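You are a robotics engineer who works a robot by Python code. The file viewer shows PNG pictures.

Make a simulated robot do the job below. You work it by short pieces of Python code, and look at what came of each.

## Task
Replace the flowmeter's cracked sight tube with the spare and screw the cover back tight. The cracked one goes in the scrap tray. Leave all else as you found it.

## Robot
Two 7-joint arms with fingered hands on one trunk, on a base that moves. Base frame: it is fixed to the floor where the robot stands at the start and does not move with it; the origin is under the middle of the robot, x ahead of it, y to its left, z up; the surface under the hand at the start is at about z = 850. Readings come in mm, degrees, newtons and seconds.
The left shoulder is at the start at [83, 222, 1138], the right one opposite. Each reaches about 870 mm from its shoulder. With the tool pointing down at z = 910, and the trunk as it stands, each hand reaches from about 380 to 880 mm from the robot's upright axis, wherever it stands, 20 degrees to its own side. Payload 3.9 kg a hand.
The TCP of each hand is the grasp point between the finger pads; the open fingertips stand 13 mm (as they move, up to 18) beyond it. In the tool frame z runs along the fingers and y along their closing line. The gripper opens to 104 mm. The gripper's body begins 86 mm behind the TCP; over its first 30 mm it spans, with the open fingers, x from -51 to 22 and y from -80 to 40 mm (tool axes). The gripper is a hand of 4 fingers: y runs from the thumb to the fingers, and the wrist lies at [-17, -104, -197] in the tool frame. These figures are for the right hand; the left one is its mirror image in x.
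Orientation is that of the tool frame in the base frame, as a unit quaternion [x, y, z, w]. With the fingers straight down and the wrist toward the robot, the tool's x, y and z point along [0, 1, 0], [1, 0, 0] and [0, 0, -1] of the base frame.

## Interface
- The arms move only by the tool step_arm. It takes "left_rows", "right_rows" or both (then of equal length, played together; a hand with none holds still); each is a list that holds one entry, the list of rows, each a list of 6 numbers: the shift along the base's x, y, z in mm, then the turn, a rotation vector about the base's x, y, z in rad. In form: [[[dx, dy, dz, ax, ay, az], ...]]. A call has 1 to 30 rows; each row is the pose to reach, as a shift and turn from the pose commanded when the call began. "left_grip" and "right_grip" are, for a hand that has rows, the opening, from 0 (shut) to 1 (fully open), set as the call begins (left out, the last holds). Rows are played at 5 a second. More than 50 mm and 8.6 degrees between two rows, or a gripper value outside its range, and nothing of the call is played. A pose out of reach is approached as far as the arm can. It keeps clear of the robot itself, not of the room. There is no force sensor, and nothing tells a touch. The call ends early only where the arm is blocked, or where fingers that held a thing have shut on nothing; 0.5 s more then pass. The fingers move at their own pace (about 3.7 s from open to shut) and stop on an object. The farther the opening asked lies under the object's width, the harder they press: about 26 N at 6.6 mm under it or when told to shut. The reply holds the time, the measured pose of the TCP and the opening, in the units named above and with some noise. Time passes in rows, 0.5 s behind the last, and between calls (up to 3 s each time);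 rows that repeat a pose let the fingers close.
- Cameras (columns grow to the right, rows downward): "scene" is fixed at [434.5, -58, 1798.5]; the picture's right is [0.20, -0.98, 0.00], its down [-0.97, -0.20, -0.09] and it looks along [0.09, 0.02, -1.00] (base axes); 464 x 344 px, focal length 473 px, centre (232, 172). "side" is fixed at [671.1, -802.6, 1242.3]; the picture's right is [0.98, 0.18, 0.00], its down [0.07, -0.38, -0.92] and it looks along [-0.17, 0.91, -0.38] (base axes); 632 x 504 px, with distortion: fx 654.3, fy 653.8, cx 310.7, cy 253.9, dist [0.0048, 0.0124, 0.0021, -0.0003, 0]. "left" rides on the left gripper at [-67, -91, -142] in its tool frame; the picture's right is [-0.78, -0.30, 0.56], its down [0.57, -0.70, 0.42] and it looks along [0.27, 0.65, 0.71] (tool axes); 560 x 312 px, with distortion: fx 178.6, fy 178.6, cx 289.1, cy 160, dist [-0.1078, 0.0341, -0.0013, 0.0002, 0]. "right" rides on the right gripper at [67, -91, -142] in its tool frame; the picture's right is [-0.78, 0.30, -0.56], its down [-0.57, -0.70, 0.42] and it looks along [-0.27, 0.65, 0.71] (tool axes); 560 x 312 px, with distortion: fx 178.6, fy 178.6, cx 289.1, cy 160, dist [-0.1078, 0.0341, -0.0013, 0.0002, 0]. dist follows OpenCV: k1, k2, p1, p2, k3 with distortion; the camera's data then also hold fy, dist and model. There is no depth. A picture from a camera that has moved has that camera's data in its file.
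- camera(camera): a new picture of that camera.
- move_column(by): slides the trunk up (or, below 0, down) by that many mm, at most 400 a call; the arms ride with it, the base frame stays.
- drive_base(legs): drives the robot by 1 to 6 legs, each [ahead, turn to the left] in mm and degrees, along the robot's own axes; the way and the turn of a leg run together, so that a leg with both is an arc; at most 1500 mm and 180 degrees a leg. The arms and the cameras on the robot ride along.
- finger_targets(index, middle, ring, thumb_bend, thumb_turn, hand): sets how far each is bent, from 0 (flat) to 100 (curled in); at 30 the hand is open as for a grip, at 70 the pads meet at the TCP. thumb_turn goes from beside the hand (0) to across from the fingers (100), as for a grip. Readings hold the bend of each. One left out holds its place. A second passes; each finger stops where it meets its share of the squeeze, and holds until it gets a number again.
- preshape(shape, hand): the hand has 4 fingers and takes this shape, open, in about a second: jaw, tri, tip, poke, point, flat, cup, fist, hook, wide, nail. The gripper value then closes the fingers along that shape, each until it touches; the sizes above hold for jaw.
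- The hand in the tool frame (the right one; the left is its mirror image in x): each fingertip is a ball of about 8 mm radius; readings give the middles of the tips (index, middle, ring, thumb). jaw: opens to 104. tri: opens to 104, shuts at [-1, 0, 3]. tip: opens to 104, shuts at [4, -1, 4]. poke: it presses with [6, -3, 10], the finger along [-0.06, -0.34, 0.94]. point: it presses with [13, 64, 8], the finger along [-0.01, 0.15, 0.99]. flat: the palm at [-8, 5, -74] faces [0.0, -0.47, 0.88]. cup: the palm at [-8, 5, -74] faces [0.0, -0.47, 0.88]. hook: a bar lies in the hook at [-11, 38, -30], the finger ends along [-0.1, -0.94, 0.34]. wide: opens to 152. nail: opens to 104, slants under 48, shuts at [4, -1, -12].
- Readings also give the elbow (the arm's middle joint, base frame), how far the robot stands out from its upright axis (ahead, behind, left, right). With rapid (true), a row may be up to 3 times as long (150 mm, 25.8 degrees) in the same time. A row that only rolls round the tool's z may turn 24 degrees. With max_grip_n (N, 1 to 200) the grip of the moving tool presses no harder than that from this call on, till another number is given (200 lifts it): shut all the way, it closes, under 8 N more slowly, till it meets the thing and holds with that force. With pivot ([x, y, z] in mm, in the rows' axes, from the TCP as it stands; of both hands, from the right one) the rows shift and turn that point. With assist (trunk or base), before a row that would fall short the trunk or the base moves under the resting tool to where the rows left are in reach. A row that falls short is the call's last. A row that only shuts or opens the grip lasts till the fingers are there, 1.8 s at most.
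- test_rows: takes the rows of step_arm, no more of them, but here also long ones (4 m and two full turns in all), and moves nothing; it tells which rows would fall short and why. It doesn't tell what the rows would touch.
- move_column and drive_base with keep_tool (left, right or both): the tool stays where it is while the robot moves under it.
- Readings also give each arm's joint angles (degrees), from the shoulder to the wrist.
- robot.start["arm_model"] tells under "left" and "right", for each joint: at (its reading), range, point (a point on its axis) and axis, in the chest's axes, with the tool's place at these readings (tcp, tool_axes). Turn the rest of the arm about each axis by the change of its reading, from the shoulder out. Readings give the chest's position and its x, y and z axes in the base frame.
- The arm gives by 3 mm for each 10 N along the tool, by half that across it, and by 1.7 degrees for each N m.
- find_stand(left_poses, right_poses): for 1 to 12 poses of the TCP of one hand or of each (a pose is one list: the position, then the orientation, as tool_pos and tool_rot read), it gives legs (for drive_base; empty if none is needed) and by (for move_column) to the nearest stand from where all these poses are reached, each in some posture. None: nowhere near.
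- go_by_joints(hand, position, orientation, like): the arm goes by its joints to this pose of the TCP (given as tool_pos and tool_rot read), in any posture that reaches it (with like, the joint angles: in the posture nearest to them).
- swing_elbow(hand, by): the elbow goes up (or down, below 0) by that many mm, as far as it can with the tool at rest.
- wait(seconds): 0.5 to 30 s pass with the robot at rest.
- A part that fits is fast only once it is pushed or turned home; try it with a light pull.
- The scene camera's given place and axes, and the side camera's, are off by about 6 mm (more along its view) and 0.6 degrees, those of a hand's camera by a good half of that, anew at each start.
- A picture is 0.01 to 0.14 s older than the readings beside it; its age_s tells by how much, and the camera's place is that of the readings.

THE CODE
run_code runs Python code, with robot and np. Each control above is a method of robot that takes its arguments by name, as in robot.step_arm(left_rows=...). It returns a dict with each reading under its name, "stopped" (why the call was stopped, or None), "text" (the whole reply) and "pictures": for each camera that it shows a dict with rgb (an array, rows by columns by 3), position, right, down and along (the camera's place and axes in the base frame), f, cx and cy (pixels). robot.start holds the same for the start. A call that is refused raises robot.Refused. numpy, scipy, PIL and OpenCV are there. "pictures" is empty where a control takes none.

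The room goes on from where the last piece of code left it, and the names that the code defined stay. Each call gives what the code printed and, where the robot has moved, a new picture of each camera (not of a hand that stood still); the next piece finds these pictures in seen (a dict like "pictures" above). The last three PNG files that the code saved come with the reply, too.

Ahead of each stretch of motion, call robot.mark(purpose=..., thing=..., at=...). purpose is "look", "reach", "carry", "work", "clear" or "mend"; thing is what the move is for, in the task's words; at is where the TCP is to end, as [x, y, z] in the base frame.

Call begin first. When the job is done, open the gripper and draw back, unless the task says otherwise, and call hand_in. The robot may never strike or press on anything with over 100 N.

Request:
begin()

```text
The code runs in /workdir/runs/start0.
time: 0.0
left_tool_pos: [514.4, 213.0, 1080.6]
left_tool_rot: [0.708, 0.706, 0.0, 0.0]
left_opening: 103.8
left_shape: jaw
left_bend: [30.0, 30.0, 30.0, 30.0, 98.0]
left_fingertips: [[-11.4, 58.7, 3.2], [11.6, 59.0, 4.3], [34.9, 60.3, -1.1], [0.5, -60.2, 1.1]]
left_joint angles: [39.5, 47.2, -8.7, 132.2, 49.1, -115.1, 47.8]
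left_elbow: [265.6, 406.9, 1011.8]
right_tool_pos: [544.1, -269.6, 1170.4]
right_tool_rot: [0.707, 0.707, 0.0, 0.0]
right_opening: 103.7
right_shape: jaw
right_bend: [30.0, 30.0, 30.0, 30.0, 98.0]
right_fingertips: [[12.2, 59.4, 3.1], [-11.1, 59.6, 3.8], [-35.2, 58.5, -0.2], [0.1, -59.9, 0.8]]
right_joint angles: [55.2, 75.8, -15.3, 119.0, 76.4, -99.5, 47.3]
right_elbow: [233.7, -472.7, 1151.1]
trunk travel left (down, up): [-586.0, 354.0]
robot x, y, heading: [1.7, -2.1, -0.1]
stands out: [621.0, 235.0, 485.0, 549.0]
chest position: [0.3, -0.7, 1133.5]
chest axes: [[1.0, 0.0, -0.0002], [0.0, 1.0, 0.0], [0.0002, 0.0, 1.0]]
at 0 s; pictures: scene, right, left, side
```

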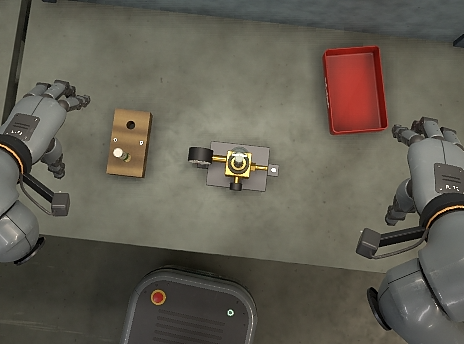

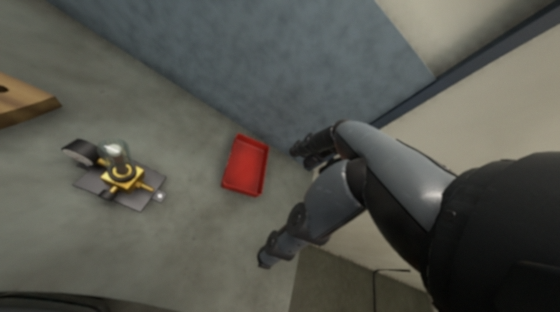

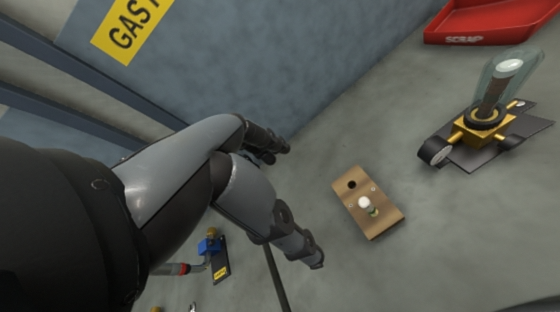

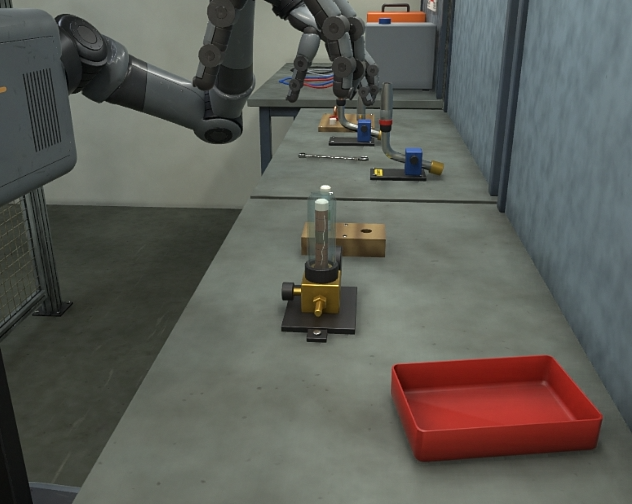

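```python
import numpy as np, cv2
from PIL import Image
S=robot.start
print(S.keys())
print(S['arm_model'])
P=S['pictures']
for k,v in P.items():
    print(k,{a:(b if a!='rgb' else b.shape) for a,b in v.items()})
def crop(p,x0,y0,x1,y1,s,name):
    im=Image.fromarray(p['rgb'] if isinstance(p,dict) else p).crop((x0,y0,x1,y1)).resize(((x1-x0)*s,(y1-y0)*s),Image.BICUBIC); im.save(name)
crop(P['side'],270,170,400,350,6,'a.png')
crop(P['scene'],95,95,295,205,6,'b.png')
crop(P['left'],320,20,560,250,4,'c.png')
```

```text
dict_keys(['stopped', 'text', 'time', 'left_tool_pos', 'left_tool_rot', 'left_opening', 'left_shape', 'left_bend', 'left_fingertips', 'left_joint angles', 'left_elbow', 'right_tool_pos', 'right_tool_rot', 'right_opening', 'right_shape', 'right_bend', 'right_fingertips', 'right_joint angles', 'right_elbow', 'trunk travel left (down, up)', 'robot x, y, heading', 'stands out', 'chest position', 'chest axes', 'pictures', 'arm_model'])
{'left': {'at': [39.46, 47.16, -8.69, 132.22, 49.13, -115.1, 47.8], 'range': [[-66.0, 170.0], [-23.0, 147.0], [-147.0, 147.0], [2.0, 144.0], [-164.0, 164.0], [-115.0, 115.0], [-172.0, 172.0]], 'point': [[69.8, 153.6, 0.1], [82.9, 221.7, 4.6], [130.6, 280.2, -38.1], [266.2, 408.1, -122.5], [319.8, 343.9, -46.3], [409.7, 229.8, 144.5], [442.8, 229.8, 100.6]], 'axis': [[0.0001, -0.9553, -0.2955], [0.772, -0.1878, 0.6073], [-0.5506, -0.6748, 0.4913], [0.1972, -0.6771, -0.709], [-0.2307, 0.6708, -0.7048], [-0.5916, -0.6718, -0.4458], [-0.6018, -0.0001, 0.7987]], 'slides': [False, False, False, False, False, False, False], 'tcp': [514.1, 213.0, -52.0], 'tool_axes': [[-0.0001, 1.0, 0.0], [1.0, 0.0001, 0.0], [0.0, 0.0, -1.0]]}, 'right': {'at': [55.21, 75.77, -15.33, 118.99, 76.36, -99.46, 47.27], 'range': [[-66.0, 170.0], [-23.0, 147.0], [-147.0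, 147.0], [2.0, 144.0], [-164.0, 164.0], [-115.0, 115.0], [-172.0, 172.0]], 'point': [[69.8, -153.5, 0.1], [86.7, -220.4, 8.5], [123.8, -298.8, 5.8], [232.4, -471.8, 17.0], [301.7, -411.6, 83.0], [438.8, -285.5, 234.0], [471.9, -285.5, 190.1]], 'axis': [[-0.0001, -0.9553, 0.2955], [-0.5704, -0.2427, -0.7847], [0.4281, -0.9032, -0.0318], [-0.5252, -0.2773, 0.8045], [0.4358, 0.7244, 0.5342], [0.5865, -0.6787, 0.442], [0.6018, -0.0001, -0.7986]], 'slides': [False, False, False, False, False, False, False], 'tcp': [543.2, -268.7, 37.4], 'tool_axes': [[0.0003, 1.0, 0.0001], [1.0, -0.0003, 0.0], [0.0, 0.0001, -1.0]]}}
scene {'position': array([ 434.5,  -58. , 1798.5]), 'right': array([ 0.2043, -0.9789,  0.    ]), 'down': array([-0.9746, -0.2034, -0.094 ]), 'along': array([ 0.092 ,  0.0192, -0.9956]), 'f': 472.6, 'cx': 232.0, 'cy': 172.0, 'age_s': 0.028, 'rgb': (344, 464, 3)}
right {'position': array([ 454.7, -201.9, 1312.4]), 'right': array([ 0.2961, -0.7763,  0.5565]), 'down': array([-0.7011, -0.5723, -0.4253]), 'along': array([ 0.6487, -0.2642, -0.7138]), 'f': 178.6, 'cx': 289.1, 'cy': 160.0, 'fy': 178.6, 'dist': array([-0.1078,  0.0341, -0.0013,  0.0002,  0.    ]), 'model': 'radial', 'age_s': 0.045, 'rgb': (312, 560, 3)}
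left {'position': array([ 424.4,  145.7, 1224. ]), 'right': array([-0.2977, -0.7756, -0.5565]), 'down': array([-0.701 ,  0.5734, -0.424 ]), 'along': array([ 0.648 ,  0.2639, -0.7144]), 'f': 178.6, 'cx': 289.1, 'cy': 160.0, 'fy': 178.6, 'dist': array([-0.1078,  0.0341, -0.0013,  0.0002,  0.    ]), 'model': 'radial', 'age_s': 0.019, 'rgb': (312, 560, 3)}
side {'position': array([ 671.1, -802.6, 1242.3]), 'right': array([0.9828, 0.1845, 0.    ]), 'down': array([ 0.071 , -0.3779, -0.9231]), 'along': array([-0.1703,  0.9073, -0.3845]), 'f': 654.3, 'cx': 310.7, 'cy': 253.9, 'fy': 653.8, 'dist': array([ 0.0048,  0.0124,  0.0021, -0.0003,  0.    ]), 'model': 'radial', 'age_s': 0.049, 'rgb': (504, 632, 3)}
at 0 s; pictures: a.png, b.png, c.png
```

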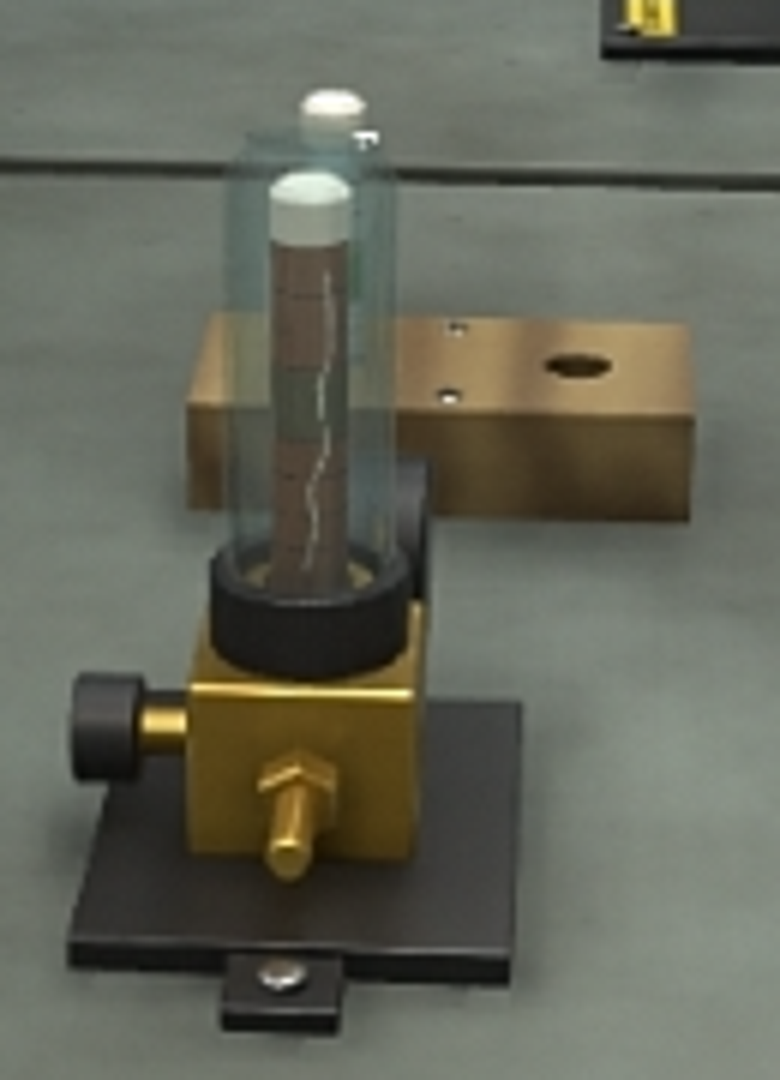

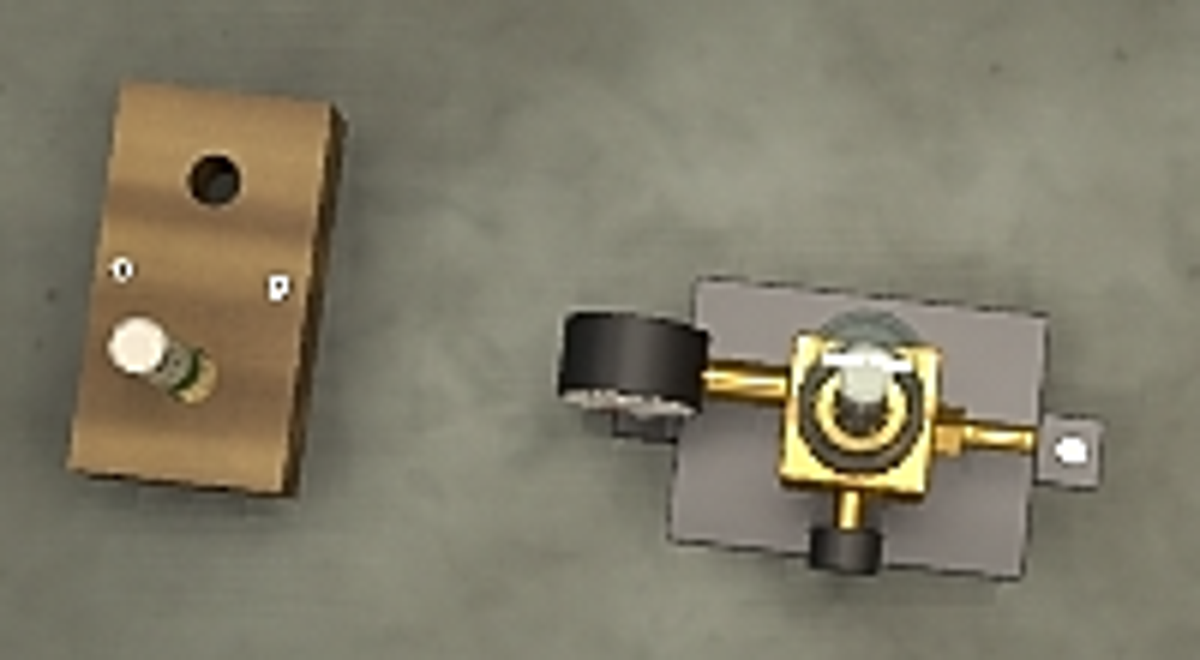

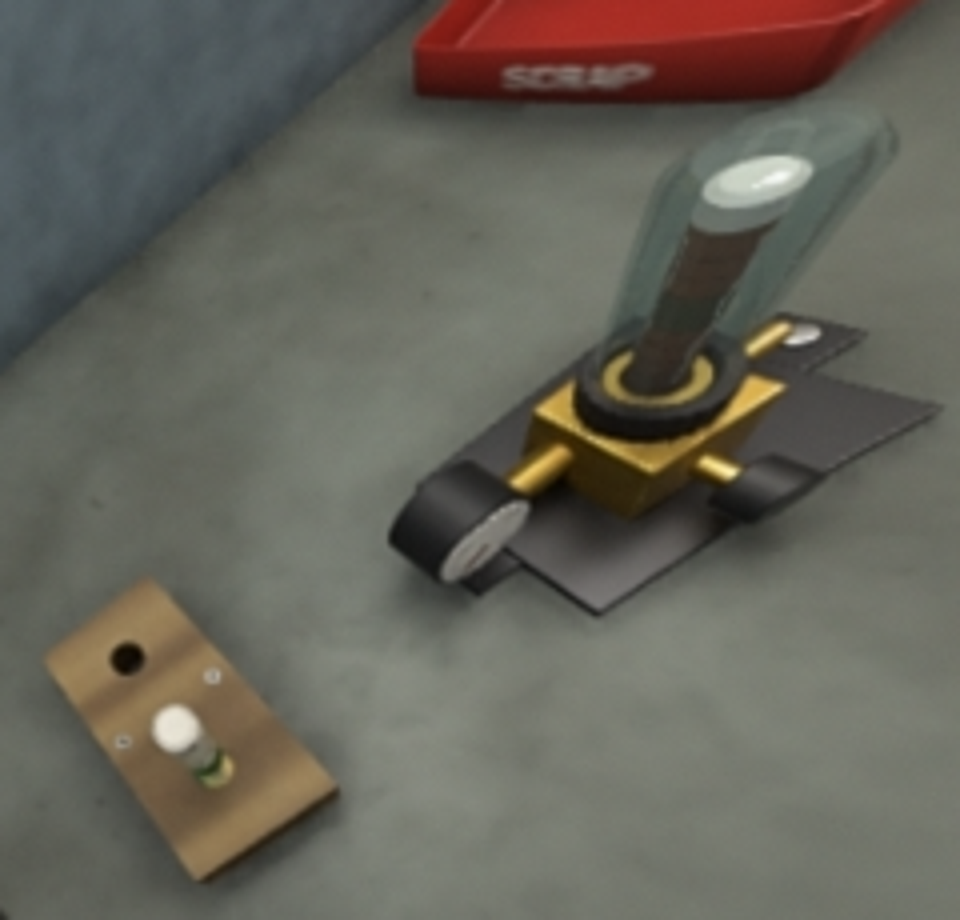

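```python
from scipy.spatial.transform import Rotation as Rot
def getpic(cam):
    r=robot.camera(camera=cam); return r['pictures'][cam]
def avgpic(cam,n=6):
    ps=[getpic(cam) for _ in range(n)]
    p=dict(ps[0]); p['rgb']=np.clip(np.mean([q['rgb'].astype(float) for q in ps],0)+.5,0,255).astype(np.uint8)
    for k in ('position','right','down','along'): p[k]=np.mean([q[k] for q in ps],0)
    return p
A={c:avgpic(c,8) for c in ('scene','side','left','right')}
def gcrop(p,x0,y0,x1,y1,s,name,step=10,pts=None,gain=1.0):
    rgb=p['rgb'] if isinstance(p,dict) else p
    im=np.array(Image.fromarray(rgb).crop((x0,y0,x1,y1)).resize(((x1-x0)*s,(y1-y0)*s),Image.BICUBIC))
    if gain!=1.0: im=(255*(im/255.)**(1/gain)).astype(np.uint8)
    im=np.ascontiguousarray(im)
    for x in range((x0//step+1)*step,x1,step):
        X=int((x-x0)*s); cv2.line(im,(X,0),(X,8),(255,255,0),1); cv2.putText(im,str(x),(X-12,20),0,0.38,(255,255,0),1)
    for y in range((y0//step+1)*step,y1,step):
        Y=int((y-y0)*s); cv2.line(im,(0,Y),(8,Y),(255,255,0),1); cv2.putText(im,str(y),(10,Y+4),0,0.38,(255,255,0),1)
    if pts is not None:
        for u,v in pts:
            cv2.circle(im,(int(round((u-x0)*s)),int(round((v-y0)*s))),1,(255,0,255),-1)
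    Image.fromarray(im).save(name)
gcrop(A['side'],270,170,400,350,7,'a.png')
gcrop(A['scene'],95,95,295,205,7,'b.png')
gcrop(A['right'],0,60,280,230,5,'c.png')
for c in A: print(c,A[c]['position'],A[c]['along'])
```

```text
scene [ 434.5  -58.  1798.5] [ 0.092   0.0192 -0.9956]
side [ 671.1 -802.6 1242.3] [-0.1703  0.9073 -0.3845]
left [ 424.4  145.7 1224. ] [ 0.648   0.2639 -0.7144]
right [ 454.7 -201.9 1312.4] [ 0.6487 -0.2642 -0.7138]
at 0 s; pictures: a.png, b.png, c.png
```

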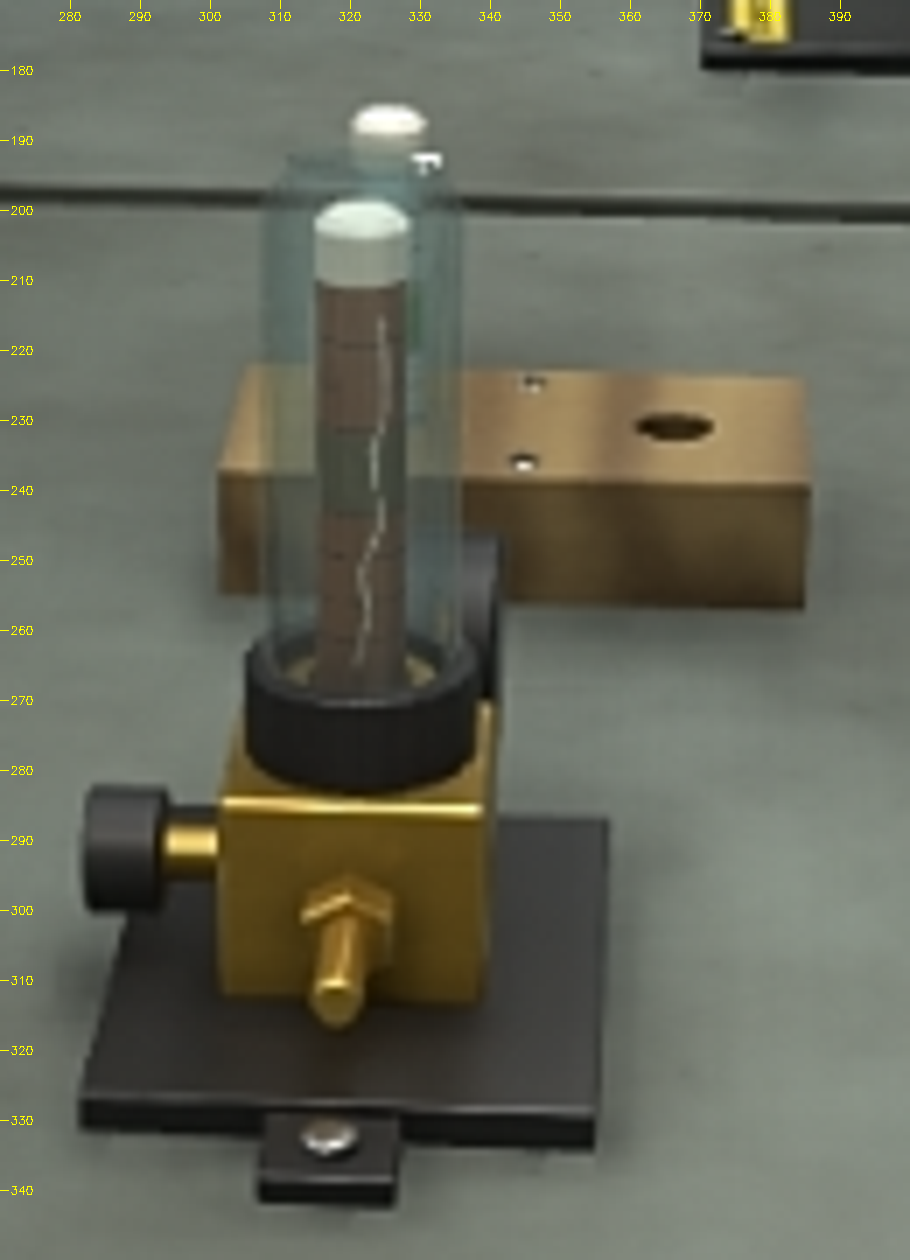

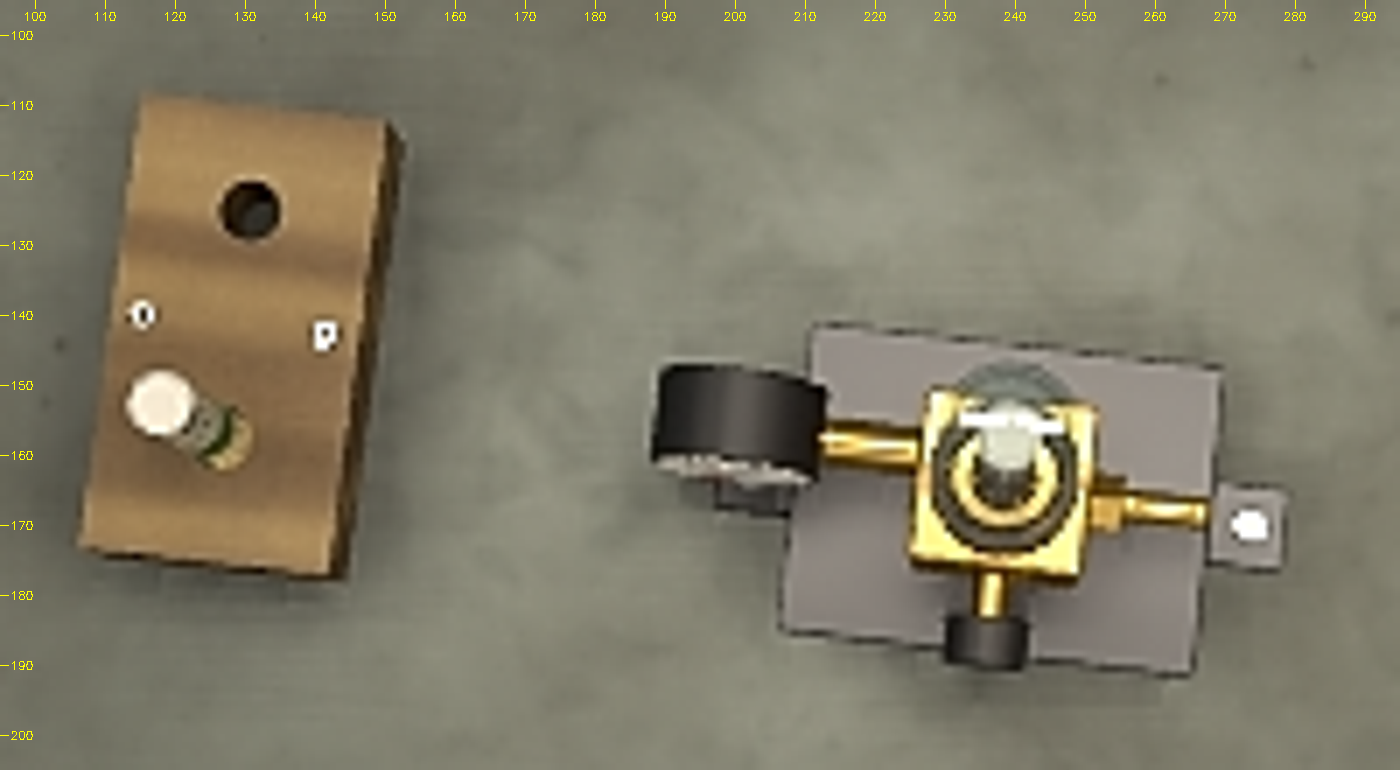

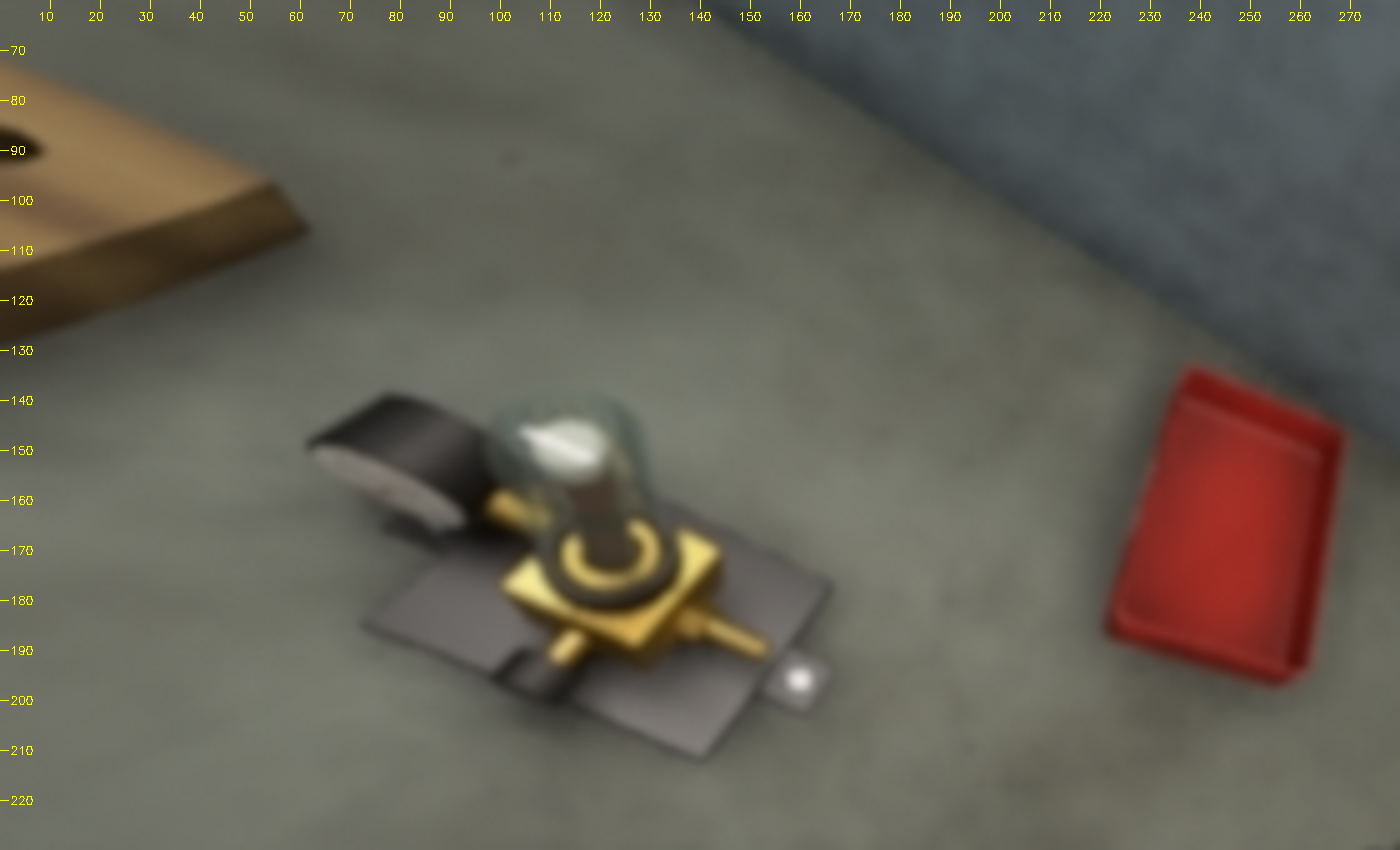

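```python
gcrop(A['left'],320,20,560,250,5,'a.png')
gcrop(A['side'],380,340,620,470,5,'b.png')
gcrop(A['scene'],300,30,464,230,5,'c.png')
```

```text
at 0 s; pictures: a.png, b.png, c.png
```

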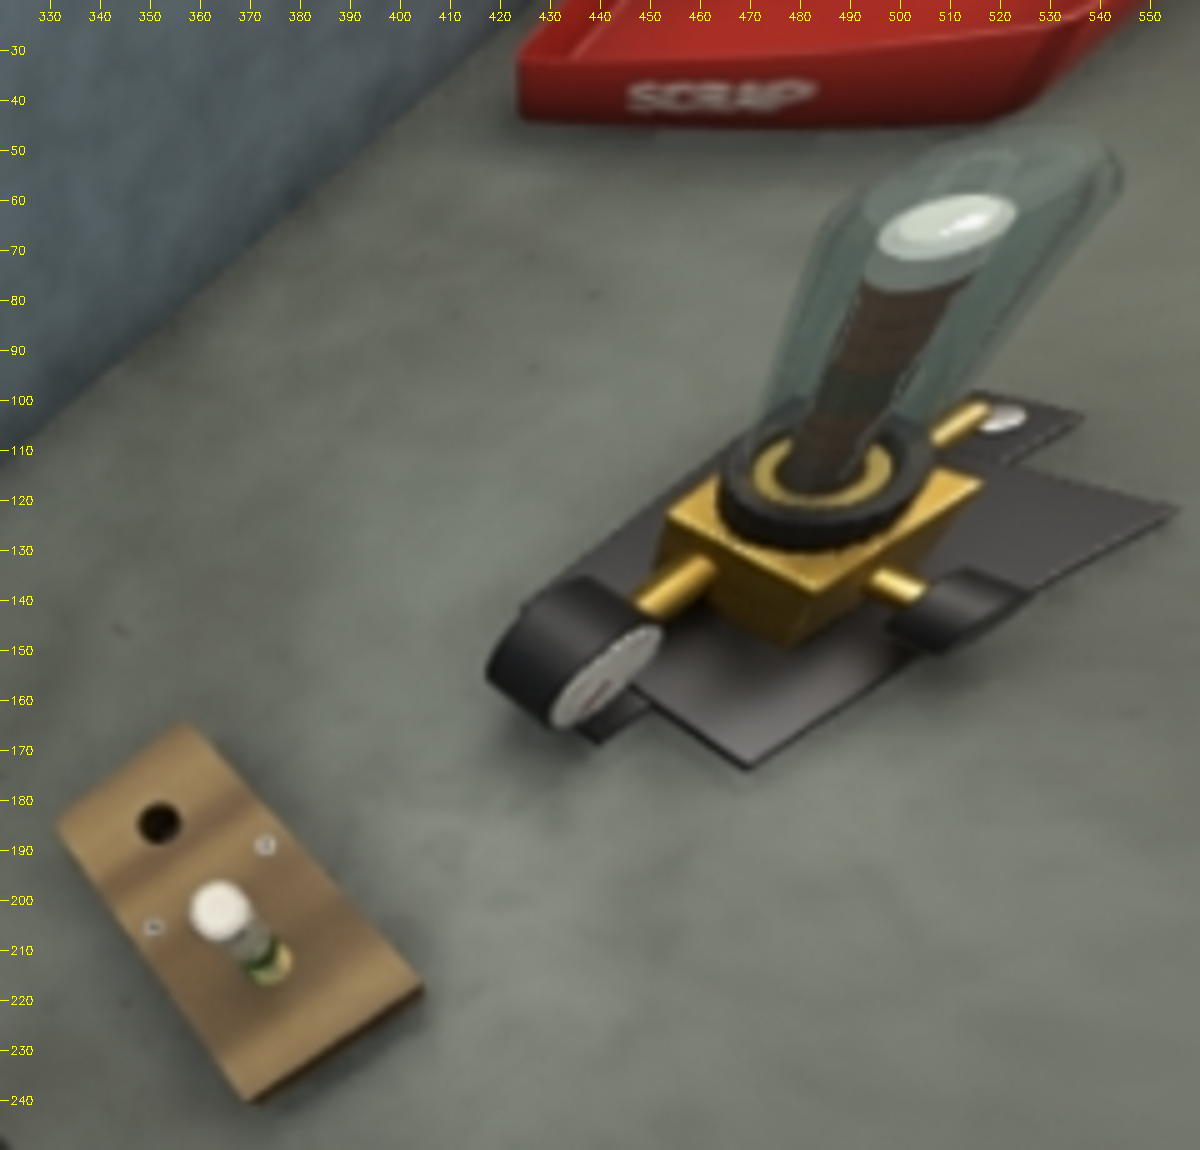

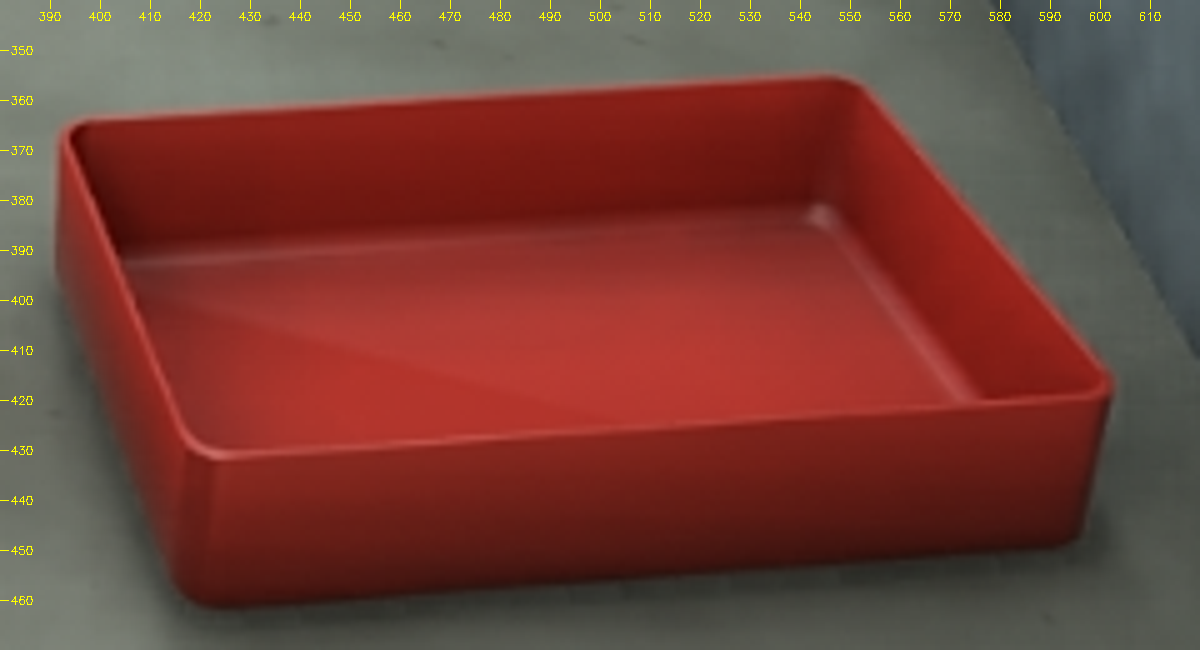

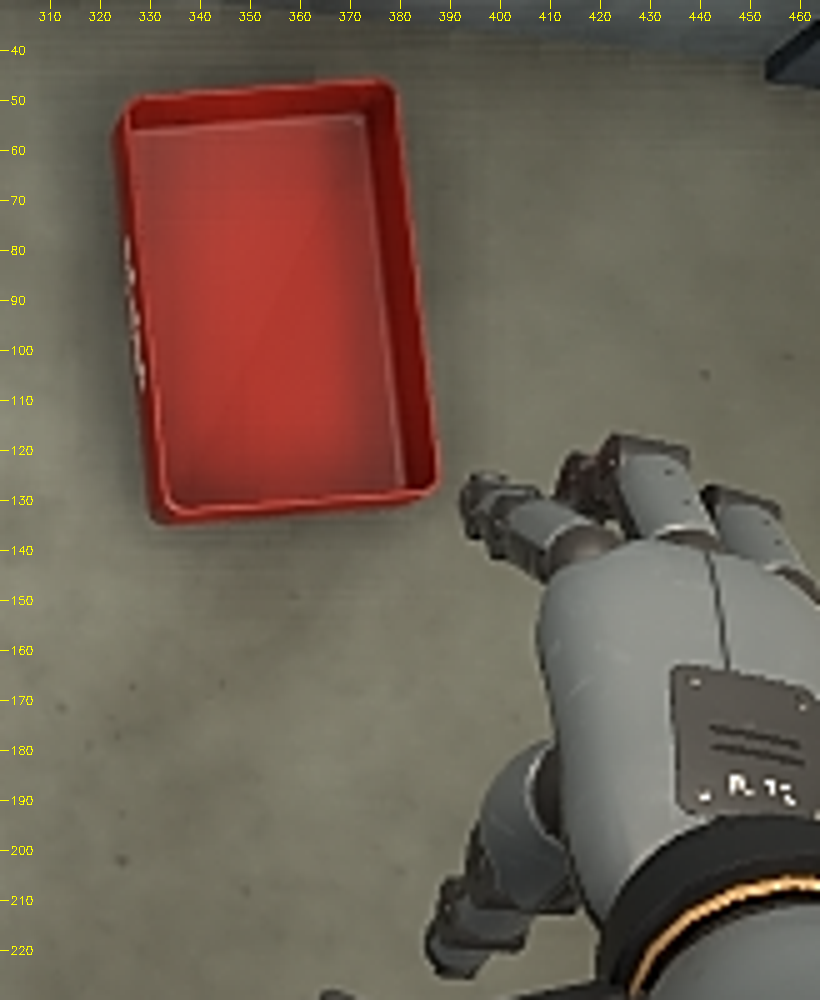

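```python
from scipy.optimize import least_squares
def camRT(p,c=None):
    R=np.array([p['right'],p['down'],p['along']]).T  # cam->base
    U,_,Vt=np.linalg.svd(R); R=U@Vt
    t=np.array(p['position'],float)
    if c is not None:
        t=t+R@c[:3]; R=R@Rot.from_rotvec(c[3:6]).as_matrix()
    return R,t
def proj(p,X,c=None):
    R,t=camRT(p,c); X=np.atleast_2d(np.array(X,float))
    q=(X-t)@R; x=q[:,0]/q[:,2]; y=q[:,1]/q[:,2]
    if 'dist' in p:
        k1,k2,p1,p2,k3=p['dist']; r2=x*x+y*y; d=1+k1*r2+k2*r2**2+k3*r2**3
        x,y=x*d+2*p1*x*y+p2*(r2+2*x*x), y*d+p1*(r2+2*y*y)+2*p2*x*y
    return np.c_[p['f']*x+p['cx'],p.get('fy',p['f'])*y+p['cy']]
def ray(p,uv,c=None):
    R,t=camRT(p,c)
    x0=(uv[0]-p['cx'])/p['f']; y0=(uv[1]-p['cy'])/p.get('fy',p['f']); x,y=x0,y0
    if 'dist' in p:
        k1,k2,p1,p2,k3=p['dist']
        for _ in range(100):
            r2=x*x+y*y; d=1+k1*r2+k2*r2**2+k3*r2**3
            xn=(x0-2*p1*x*y-p2*(r2+2*x*x))/d; yn=(y0-p1*(r2+2*y*y)-2*p2*x*y)/d
            x=.5*(x+xn); y=.5*(y+yn)
    d=R@np.array([x,y,1.]); return t,d/np.linalg.norm(d)
def onz(p,uv,z,c=None):
    t,d=ray(p,uv,c); return t+d*(z-t[2])/d[2]
def cv(x0,y0,s,d): return {k:(x0+v[0]/s,y0+v[1]/s) for k,v in d.items()}
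O={}
O['side']=cv(270,170,7,dict(pmm=(80,1098),ppm=(596,1110),ppp=(609,819),tab=(329,1135),bmm=(221,800),bpm=(484,808),bpp=(494,703),wmm=(218,470),wpm=(811,485),wpp=(804,378),wmp=(248,365),hole=(674,426),sm=(523,461),sp=(533,382),spare=(389,120),old=(362,217)))
O['scene']=cv(95,95,7,dict(pmm=(1192,675),ppm=(1223,368),ppp=(812,323),pmp=(780,630),tab=(1249,524),bmm=(1081,577),bpm=(1099,408),bpp=(927,390),bmp=(909,559),wmm=(328,575),wpm=(386,121),wpp=(141,95),wmp=(80,546),hole=(250,210),sm=(325,334),sp=(142,314),spare=(160,402),old=(1008,440)))
O['left']=cv(320,20,5,dict(pmm=(1180,510),pmp=(748,765),tab=(1000,417),bmm=(983,483),bmp=(815,587),bpp=(668,513),wmm=(423,985),wpm=(187,720),wpp=(54,825),wmp=(247,1102),hole=(159,823),sm=(265,845),sp=(153,927),spare=(220,909),old=(948,224)))
O['right']=cv(0,60,5,dict(pmm=(703,760),ppm=(832,585),pmp=(360,625),tab=(799,680),bmm=(636,645),bpm=(720,550),bmp=(502,585),wpm=(272,181),old=(567,445)))
cams=['scene','side','left','right']
names=sorted(set(k for c in O for k in O[c]))
def tri(rays):
    M=np.zeros((3,3)); b=np.zeros(3)
    for t,d in rays:
        Pm=np.eye(3)-np.outer(d,d); M+=Pm; b+=Pm@t
    return np.linalg.solve(M,b)
X0={n:tri([ray(A[c],O[c][n]) for c in cams if n in O[c]]) for n in names}
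sig={'scene':[4,4,7,.007,.007,.007],'side':[4,4,7,.007,.007,.007],'left':[2.2,2.2,3.5,.004,.004,.004],'right':[2.2,2.2,3.5,.004,.004,.004]}
def res(v):
    C={c:v[6*i:6*i+6] for i,c in enumerate(cams)}; X={n:v[24+3*i:27+3*i] for i,n in enumerate(names)}
    r=[]
    for c in cams:
        ks=list(O[c]); r+=list(((proj(A[c],[X[k] for k in ks],C[c])-np.array([O[c][k] for k in ks]))/0.35).ravel())
        r+=list(C[c]/np.array(sig[c]))
    for g in (['pmm','ppm','ppp','pmp'],['bmm','bpm','bpp','bmp'],['wmm','wpm','wpp','wmp','hole']):
        z=np.array([X[k][2] for k in g]); r+=list((z-z.mean())/0.2)
    r+=list((X['old'][:2]-np.mean([X[k][:2] for k in ['bmm','bpm','bpp','bmp']],0))/0.5)
    return np.array(r)
v0=np.r_[np.zeros(24),np.concatenate([X0[n] for n in names])]
s=least_squares(res,v0,x_scale='jac'); v=s.x
C={c:v[6*i:6*i+6] for i,c in enumerate(cams)}; X={n:v[24+3*i:27+3*i] for i,n in enumerate(names)}
cov=np.linalg.inv(s.jac.T@s.jac); sd=np.sqrt(np.diag(cov))
np.set_printoptions(precision=2,suppress=True,linewidth=160)
print('cost',s.cost*2,len(s.fun)-len(v))
for c in cams: print(c,C[c][:3],np.degrees(C[c][3:]))
for i,n in enumerate(names): print(n,X0[n],X[n],sd[24+3*i:27+3*i])
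```

```text
cost 40.914060040100814 77
scene [ 4.54 -6.1  -3.14] [ 0.14  0.08 -0.05]
side [-1.32 -1.01  3.91] [0.24 0.11 0.33]
left [0.42 0.92 2.09] [-0.19 -0.01 -0.12]
right [-0.19  0.59 -3.38] [-0.14  0.   -0.04]
bmm [522.5  -78.87 896.3 ] [523.95 -78.84 898.84] [1.95 1.73 3.03]
bmp [517.08 -31.98 903.38] [520.14 -32.61 898.92] [1.96 1.73 3.03]
bpm [568.67 -72.4  893.16] [570.13 -74.78 898.92] [2.04 1.75 3.03]
bpp [562.47 -27.41 896.1 ] [565.31 -28.14 898.86] [2.05 1.76 3.03]
hole [576.53 171.92 877.97] [579.01 170.67 881.4 ] [2.27 2.31 3.4 ]
old [542.52 -53.39 998.6 ] [ 544.43  -53.69 1000.01] [1.92 1.66 2.55]
pmm [ 504.85 -116.9   855.13] [ 506.22 -116.98  858.38] [1.96 1.79 3.24]
pmp [492.8    1.88 860.88] [495.2    1.6  858.44] [1.99 1.82 3.24]
ppm [ 593.36 -105.84  853.01] [ 594.71 -107.74  858.55] [2.14 1.82 3.24]
ppp [578.95  15.61 849.84] [583.3   10.38 858.46] [2.17 1.97 3.25]
sm [546.11 143.32 877.96] [548.67 142.01 882.04] [2.16 2.18 3.4 ]
sp [541.41 195.29 877.54] [543.94 193.45 882.09] [2.2  2.42 3.5 ]
spare [511.49 165.81 948.08] [514.32 164.21 952.06] [2.06 2.18 3.09]
tab [ 550.12 -124.91  857.44] [ 551.3  -125.3   859.96] [2.03 1.8  3.24]
wmm [479.33 128.07 876.  ] [482.29 126.57 881.34] [2.04 2.1  3.4 ]
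wmp [473.08 198.23 875.23] [476.07 195.7  881.35] [2.09 2.4  3.41]
wpm [610.66 139.18 878.79] [611.7  138.68 881.38] [2.32 2.21 3.39]
wpp [602.43 209.77 877.51] [604.82 208.22 881.35] [2.38 2.49 3.41]
at 0 s; pictures: none, as the robot has not moved
```

```python
def circ(c,r,z,n=60):
    a=np.linspace(0,2*np.pi,n,endpoint=False); return np.c_[c[0]+r*np.cos(a),c[1]+r*np.sin(a),np.full(n,z)]
ax=np.array([544.6,-53.65])
pts=np.vstack([circ(ax,21,899.5),circ(ax,21,915),circ(ax,17.3,1000),circ(ax,12,1009,30),circ(ax,8.2,999,20),circ(ax,8.2,990,20)])
gcrop(A['side'],290,175,360,295,10,'a.png',pts=proj(A['side'],pts,C['side']))
gcrop(A['left'],450,35,560,140,10,'b.png',pts=proj(A['left'],pts,C['left']))
R0=Rot.from_matrix([[0,1,0],[1,0,0],[0,0,-1]])
def Ry(yaw): return Rot.from_euler('z',yaw,degrees=True)*R0
cur={h:(np.array(S[h+'_tool_pos']),Rot.from_quat(S[h+'_tool_rot'])) for h in ('left','right')}
def rows_of(h,poses):
    p0,r0=cur[h]
    return [[*map(float,np.array(p)-p0),*map(float,(r*r0.inv()).as_rotvec())] for p,r in poses]
r=robot.test_rows(left_rows=[rows_of('left',[([544.6,-53.6,1060],Ry(-60))]+[([544.6,-53.6,985],Ry(y)) for y in range(-60,-260,-10)])])
print(r['text']); print(r.keys())
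r=robot.test_rows(left_rows=[rows_of('left',[([544.6,-53.6,1060],Ry(-60))]+[([544.6,-53.6,985],Ry(y)) for y in range(-60,160,10)])])
print(r['text'])
```

```text
left hand would fall short: row 15, 16, 17, 18, 19, 20 (row 15: the arm would meet the robot's body; short by 0.0 mm and 56.0 degrees; another posture of the arm reaches the last pose; with assist the robot looks for a place from which the rows are in reach)
left fingertips at the last pose, as now bent (base frame): [[535.0, 6.0, 983.0], [513.0, -1.0, 982.0], [491.0, -9.0, 986.0], [565.0, -110.0, 985.0]]
dict_keys(['stopped', 'text', 'left hand would fall short', 'left fingertips at the last pose, as now bent (base frame)', 'pictures'])
left hand would fall short: row 20, 21, 22, 23 (row 20: the arm would meet the robot's body; short by 0.0 mm and 6.0 degrees; the last pose is in reach with the trunk moved by 50.0 mm; with assist the robot looks for a place from which the rows are in reach)
left fingertips at the last pose, as now bent (base frame): [[499.0, -14.0, 983.0], [487.0, -33.0, 982.0], [475.0, -54.0, 986.0], [597.0, -83.0, 985.0]]
at 0 s; pictures: scene, side, a.png, b.png
```

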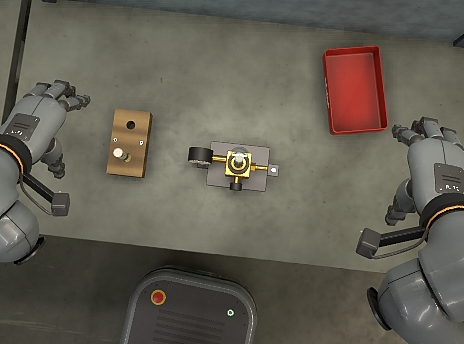

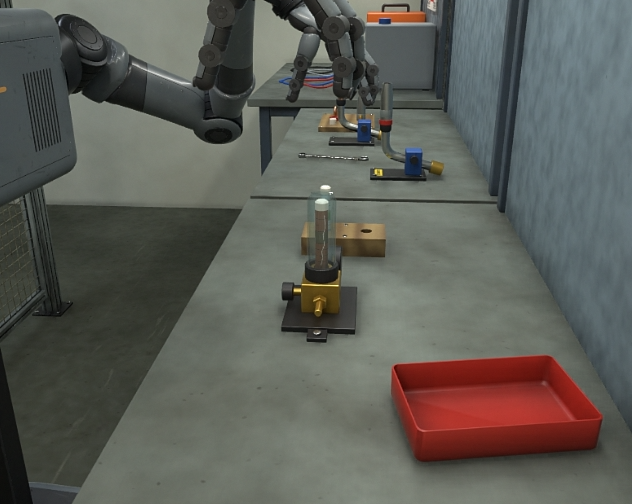

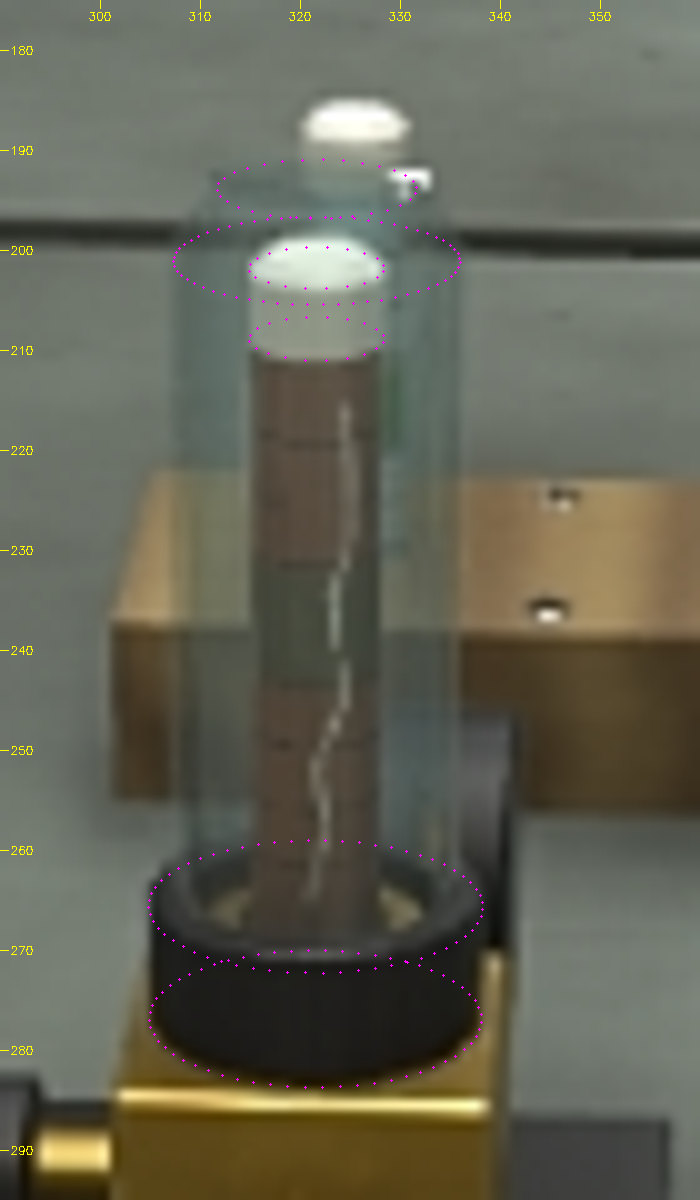

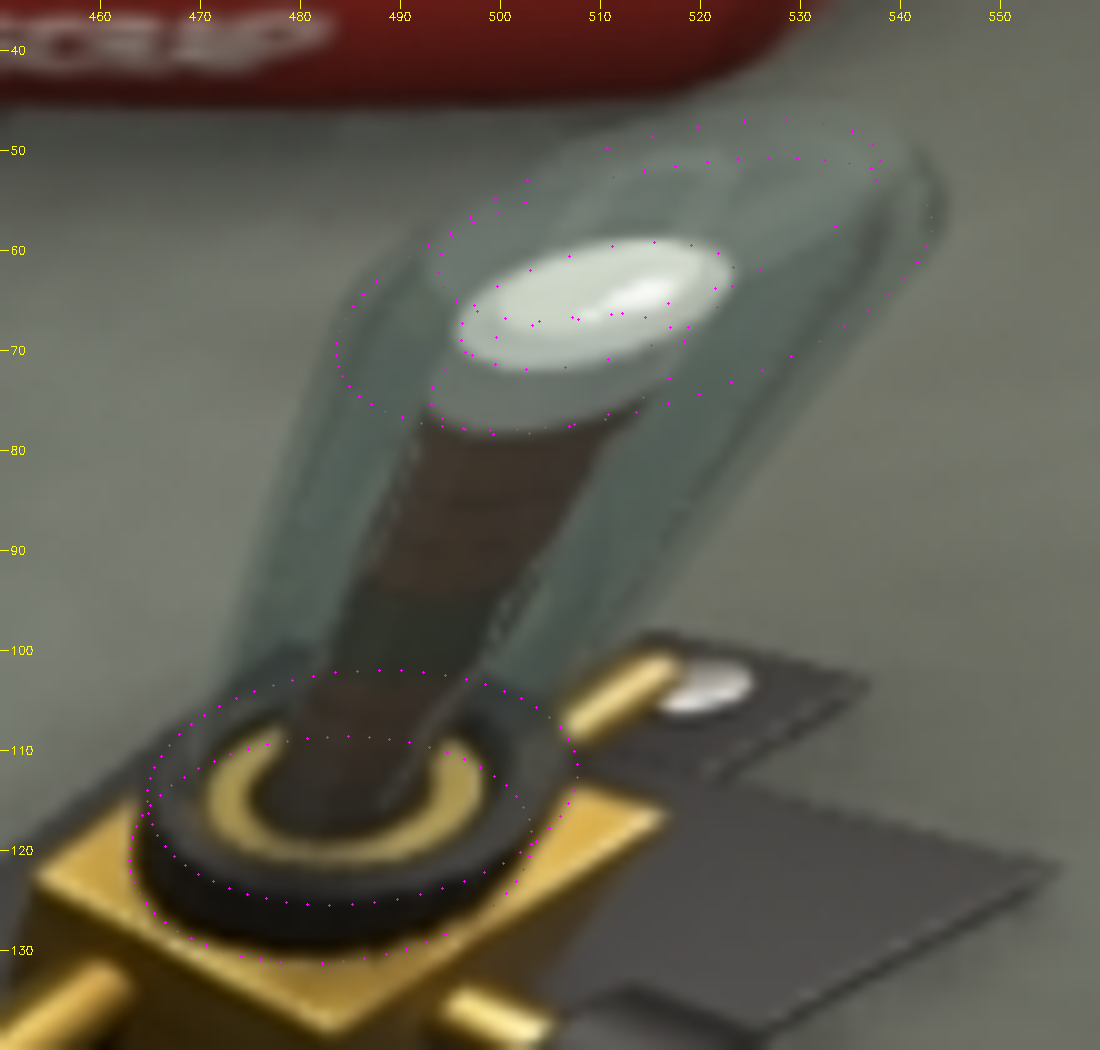

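```python
from scipy.interpolate import PchipInterpolator
cur={'left':(np.array([514.4,213.0,1081.2]),Ry(0)),'right':(np.array([543.8,-269.2,1170.6]),Ry(0))}
LOG=[]; last={}
def show(r,h):
    rq=Rot.from_quat(r[h+'_tool_rot'])
    print('t',r['time'],'stopped',r['stopped'])
    print(' pos',r[h+'_tool_pos'],'cmd',cur[h][0],'roterr',np.degrees((rq*cur[h][1].inv()).as_rotvec()),'open',r[h+'_opening'],'bend',r[h+'_bend'])
    print(' tips',r[h+'_fingertips']); print(' joints',r[h+'_joint angles'],'elbow',r[h+'_elbow'],'chest',r['chest position'])
def play(left=None,right=None,quiet=False,**kw):
    global last
    a={}
    if left is not None: a['left_rows']=[rows_of('left',left)]
    if right is not None: a['right_rows']=[rows_of('right',right)]
    r=robot.step_arm(**a,**kw); last=r
    for h,ps in (('left',left),('right',right)):
        if ps is not None:
            if not r['stopped']: cur[h]=(np.array(ps[-1][0],float),ps[-1][1])
            else: cur[h]=(np.array(r[h+'_tool_pos']),Rot.from_quat(r[h+'_tool_rot']))
            if not quiet: show(r,h)
    if r['stopped']: print(r['text'])
    LOG.append((dict(cur),r)); return r
def test(left=None,right=None):
    a={}
    if left is not None: a['left_rows']=[rows_of('left',left)]
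    if right is not None: a['right_rows']=[rows_of('right',right)]
    r=robot.test_rows(**a); print(r['text']); return r
def ease(n,f=0.2):
    t=(np.arange(n)+.5)/n; v=np.minimum(1,np.minimum(t,1-t)/f); s=np.cumsum(v); return s/s[-1]
def bez(P,s):
    from math import comb
    P=np.array(P,float); n=len(P)-1; u=np.linspace(0,1,400)
    B=sum(comb(n,i)*(u**i*(1-u)**(n-i))[:,None]*P[i] for i in range(n+1))
    L=np.r_[0,np.cumsum(np.linalg.norm(np.diff(B,axis=0),axis=1))]
    if L[-1]<1e-6: return np.repeat(P[:1],len(s),0)
    return np.c_[[np.interp(s*L[-1],L,B[:,k]) for k in range(3)]].T
def chk(h,ps):
    q=[cur[h]]+list(ps)
    print(len(ps),'rows; max step',max(np.linalg.norm(np.array(a[0])-np.array(b[0])) for a,b in zip(q,q[1:])),max(np.degrees((a[1]*b[1].inv()).magnitude()) for a,b in zip(q,q[1:])))
robot.mark(purpose='reach',thing='cover',at=[544.6,-52.6,976])
r=robot.preshape(shape='tri',hand='left'); show(r,'left')
s=ease(25,.18)
Pp=bez([cur['left'][0],[540,0,1085],[544.6,-52.6,1080],[544.6,-52.6,1045]],s)
ps=[(p,Ry(-170*u)) for p,u in zip(Pp,s)]
chk('left',ps); t=test(left=ps)
```

```text
t 0.9 stopped None
 pos [514.3, 213.0, 1080.6] cmd [ 514.4  213.  1081.2] roterr [ 0.    0.   -0.16] open 103.9 bend [30.0, 30.0, 92.0, 30.0, 98.0]
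 tips [[-11.4, 58.7, 3.2], [11.6, 59.0, 4.3], [29.4, -7.6, -48.6], [0.5, -60.2, 1.1]]
 joints [39.5, 47.2, -8.7, 132.2, 49.1, -115.1, 47.8] elbow [265.6, 406.9, 1011.8] chest [0.3, -0.7, 1133.5]
25 rows; max step 13.764897330470587 8.270270270270293
every row is in reach
left fingertips at the last pose, as now bent (base frame): [[484.0, -51.0, 1042.0], [487.0, -74.0, 1041.0], [558.0, -81.0, 1094.0], [604.0, -42.0, 1044.0]]
at 1 s; pictures: scene, side
```

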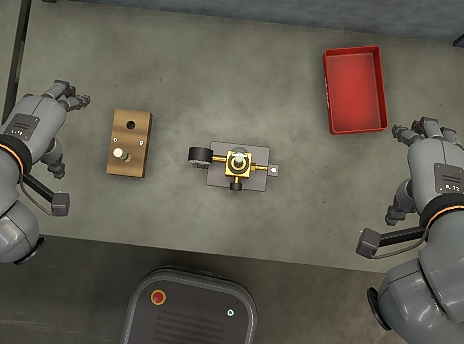

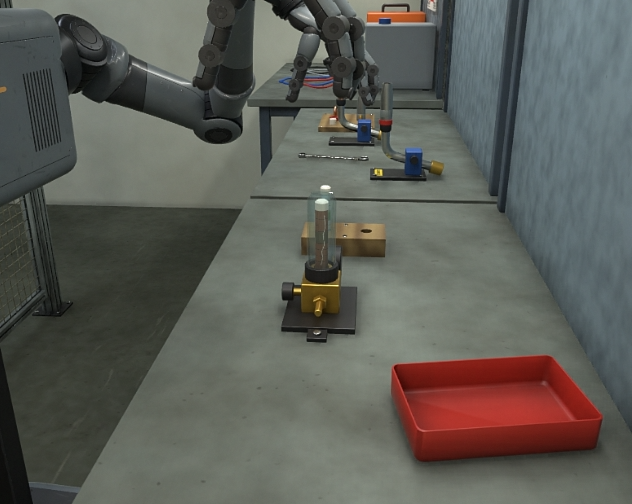

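```python
r=play(left=ps,left_grip=0.68)
B={c:avgpic(c,6) for c in ('scene','side','left')}
gcrop(B['left'],150,40,430,260,5,'a.png')
gcrop(B['side'],250,80,420,300,5,'b.png')
```

```text
t 6.3 stopped None
 pos [543.7, -53.6, 1044.9] cmd [ 544.6  -52.6 1045. ] roterr [-0.07 -0.09 -0.02] open 69.1 bend [43.0, 43.0, 95.0, 44.0, 99.0]
 tips [[-10.9, 42.2, 3.9], [11.6, 42.4, 4.1], [29.4, -6.8, -54.1], [0.3, -44.8, 2.7]]
 joints [103.5, 15.1, -71.9, 42.8, 133.4, -115.3, -109.9] elbow [368.1, 156.2, 1217.9] chest [0.2, -0.8, 1133.3]
at 6 s; pictures: scene, left, side, a.png, b.png
```

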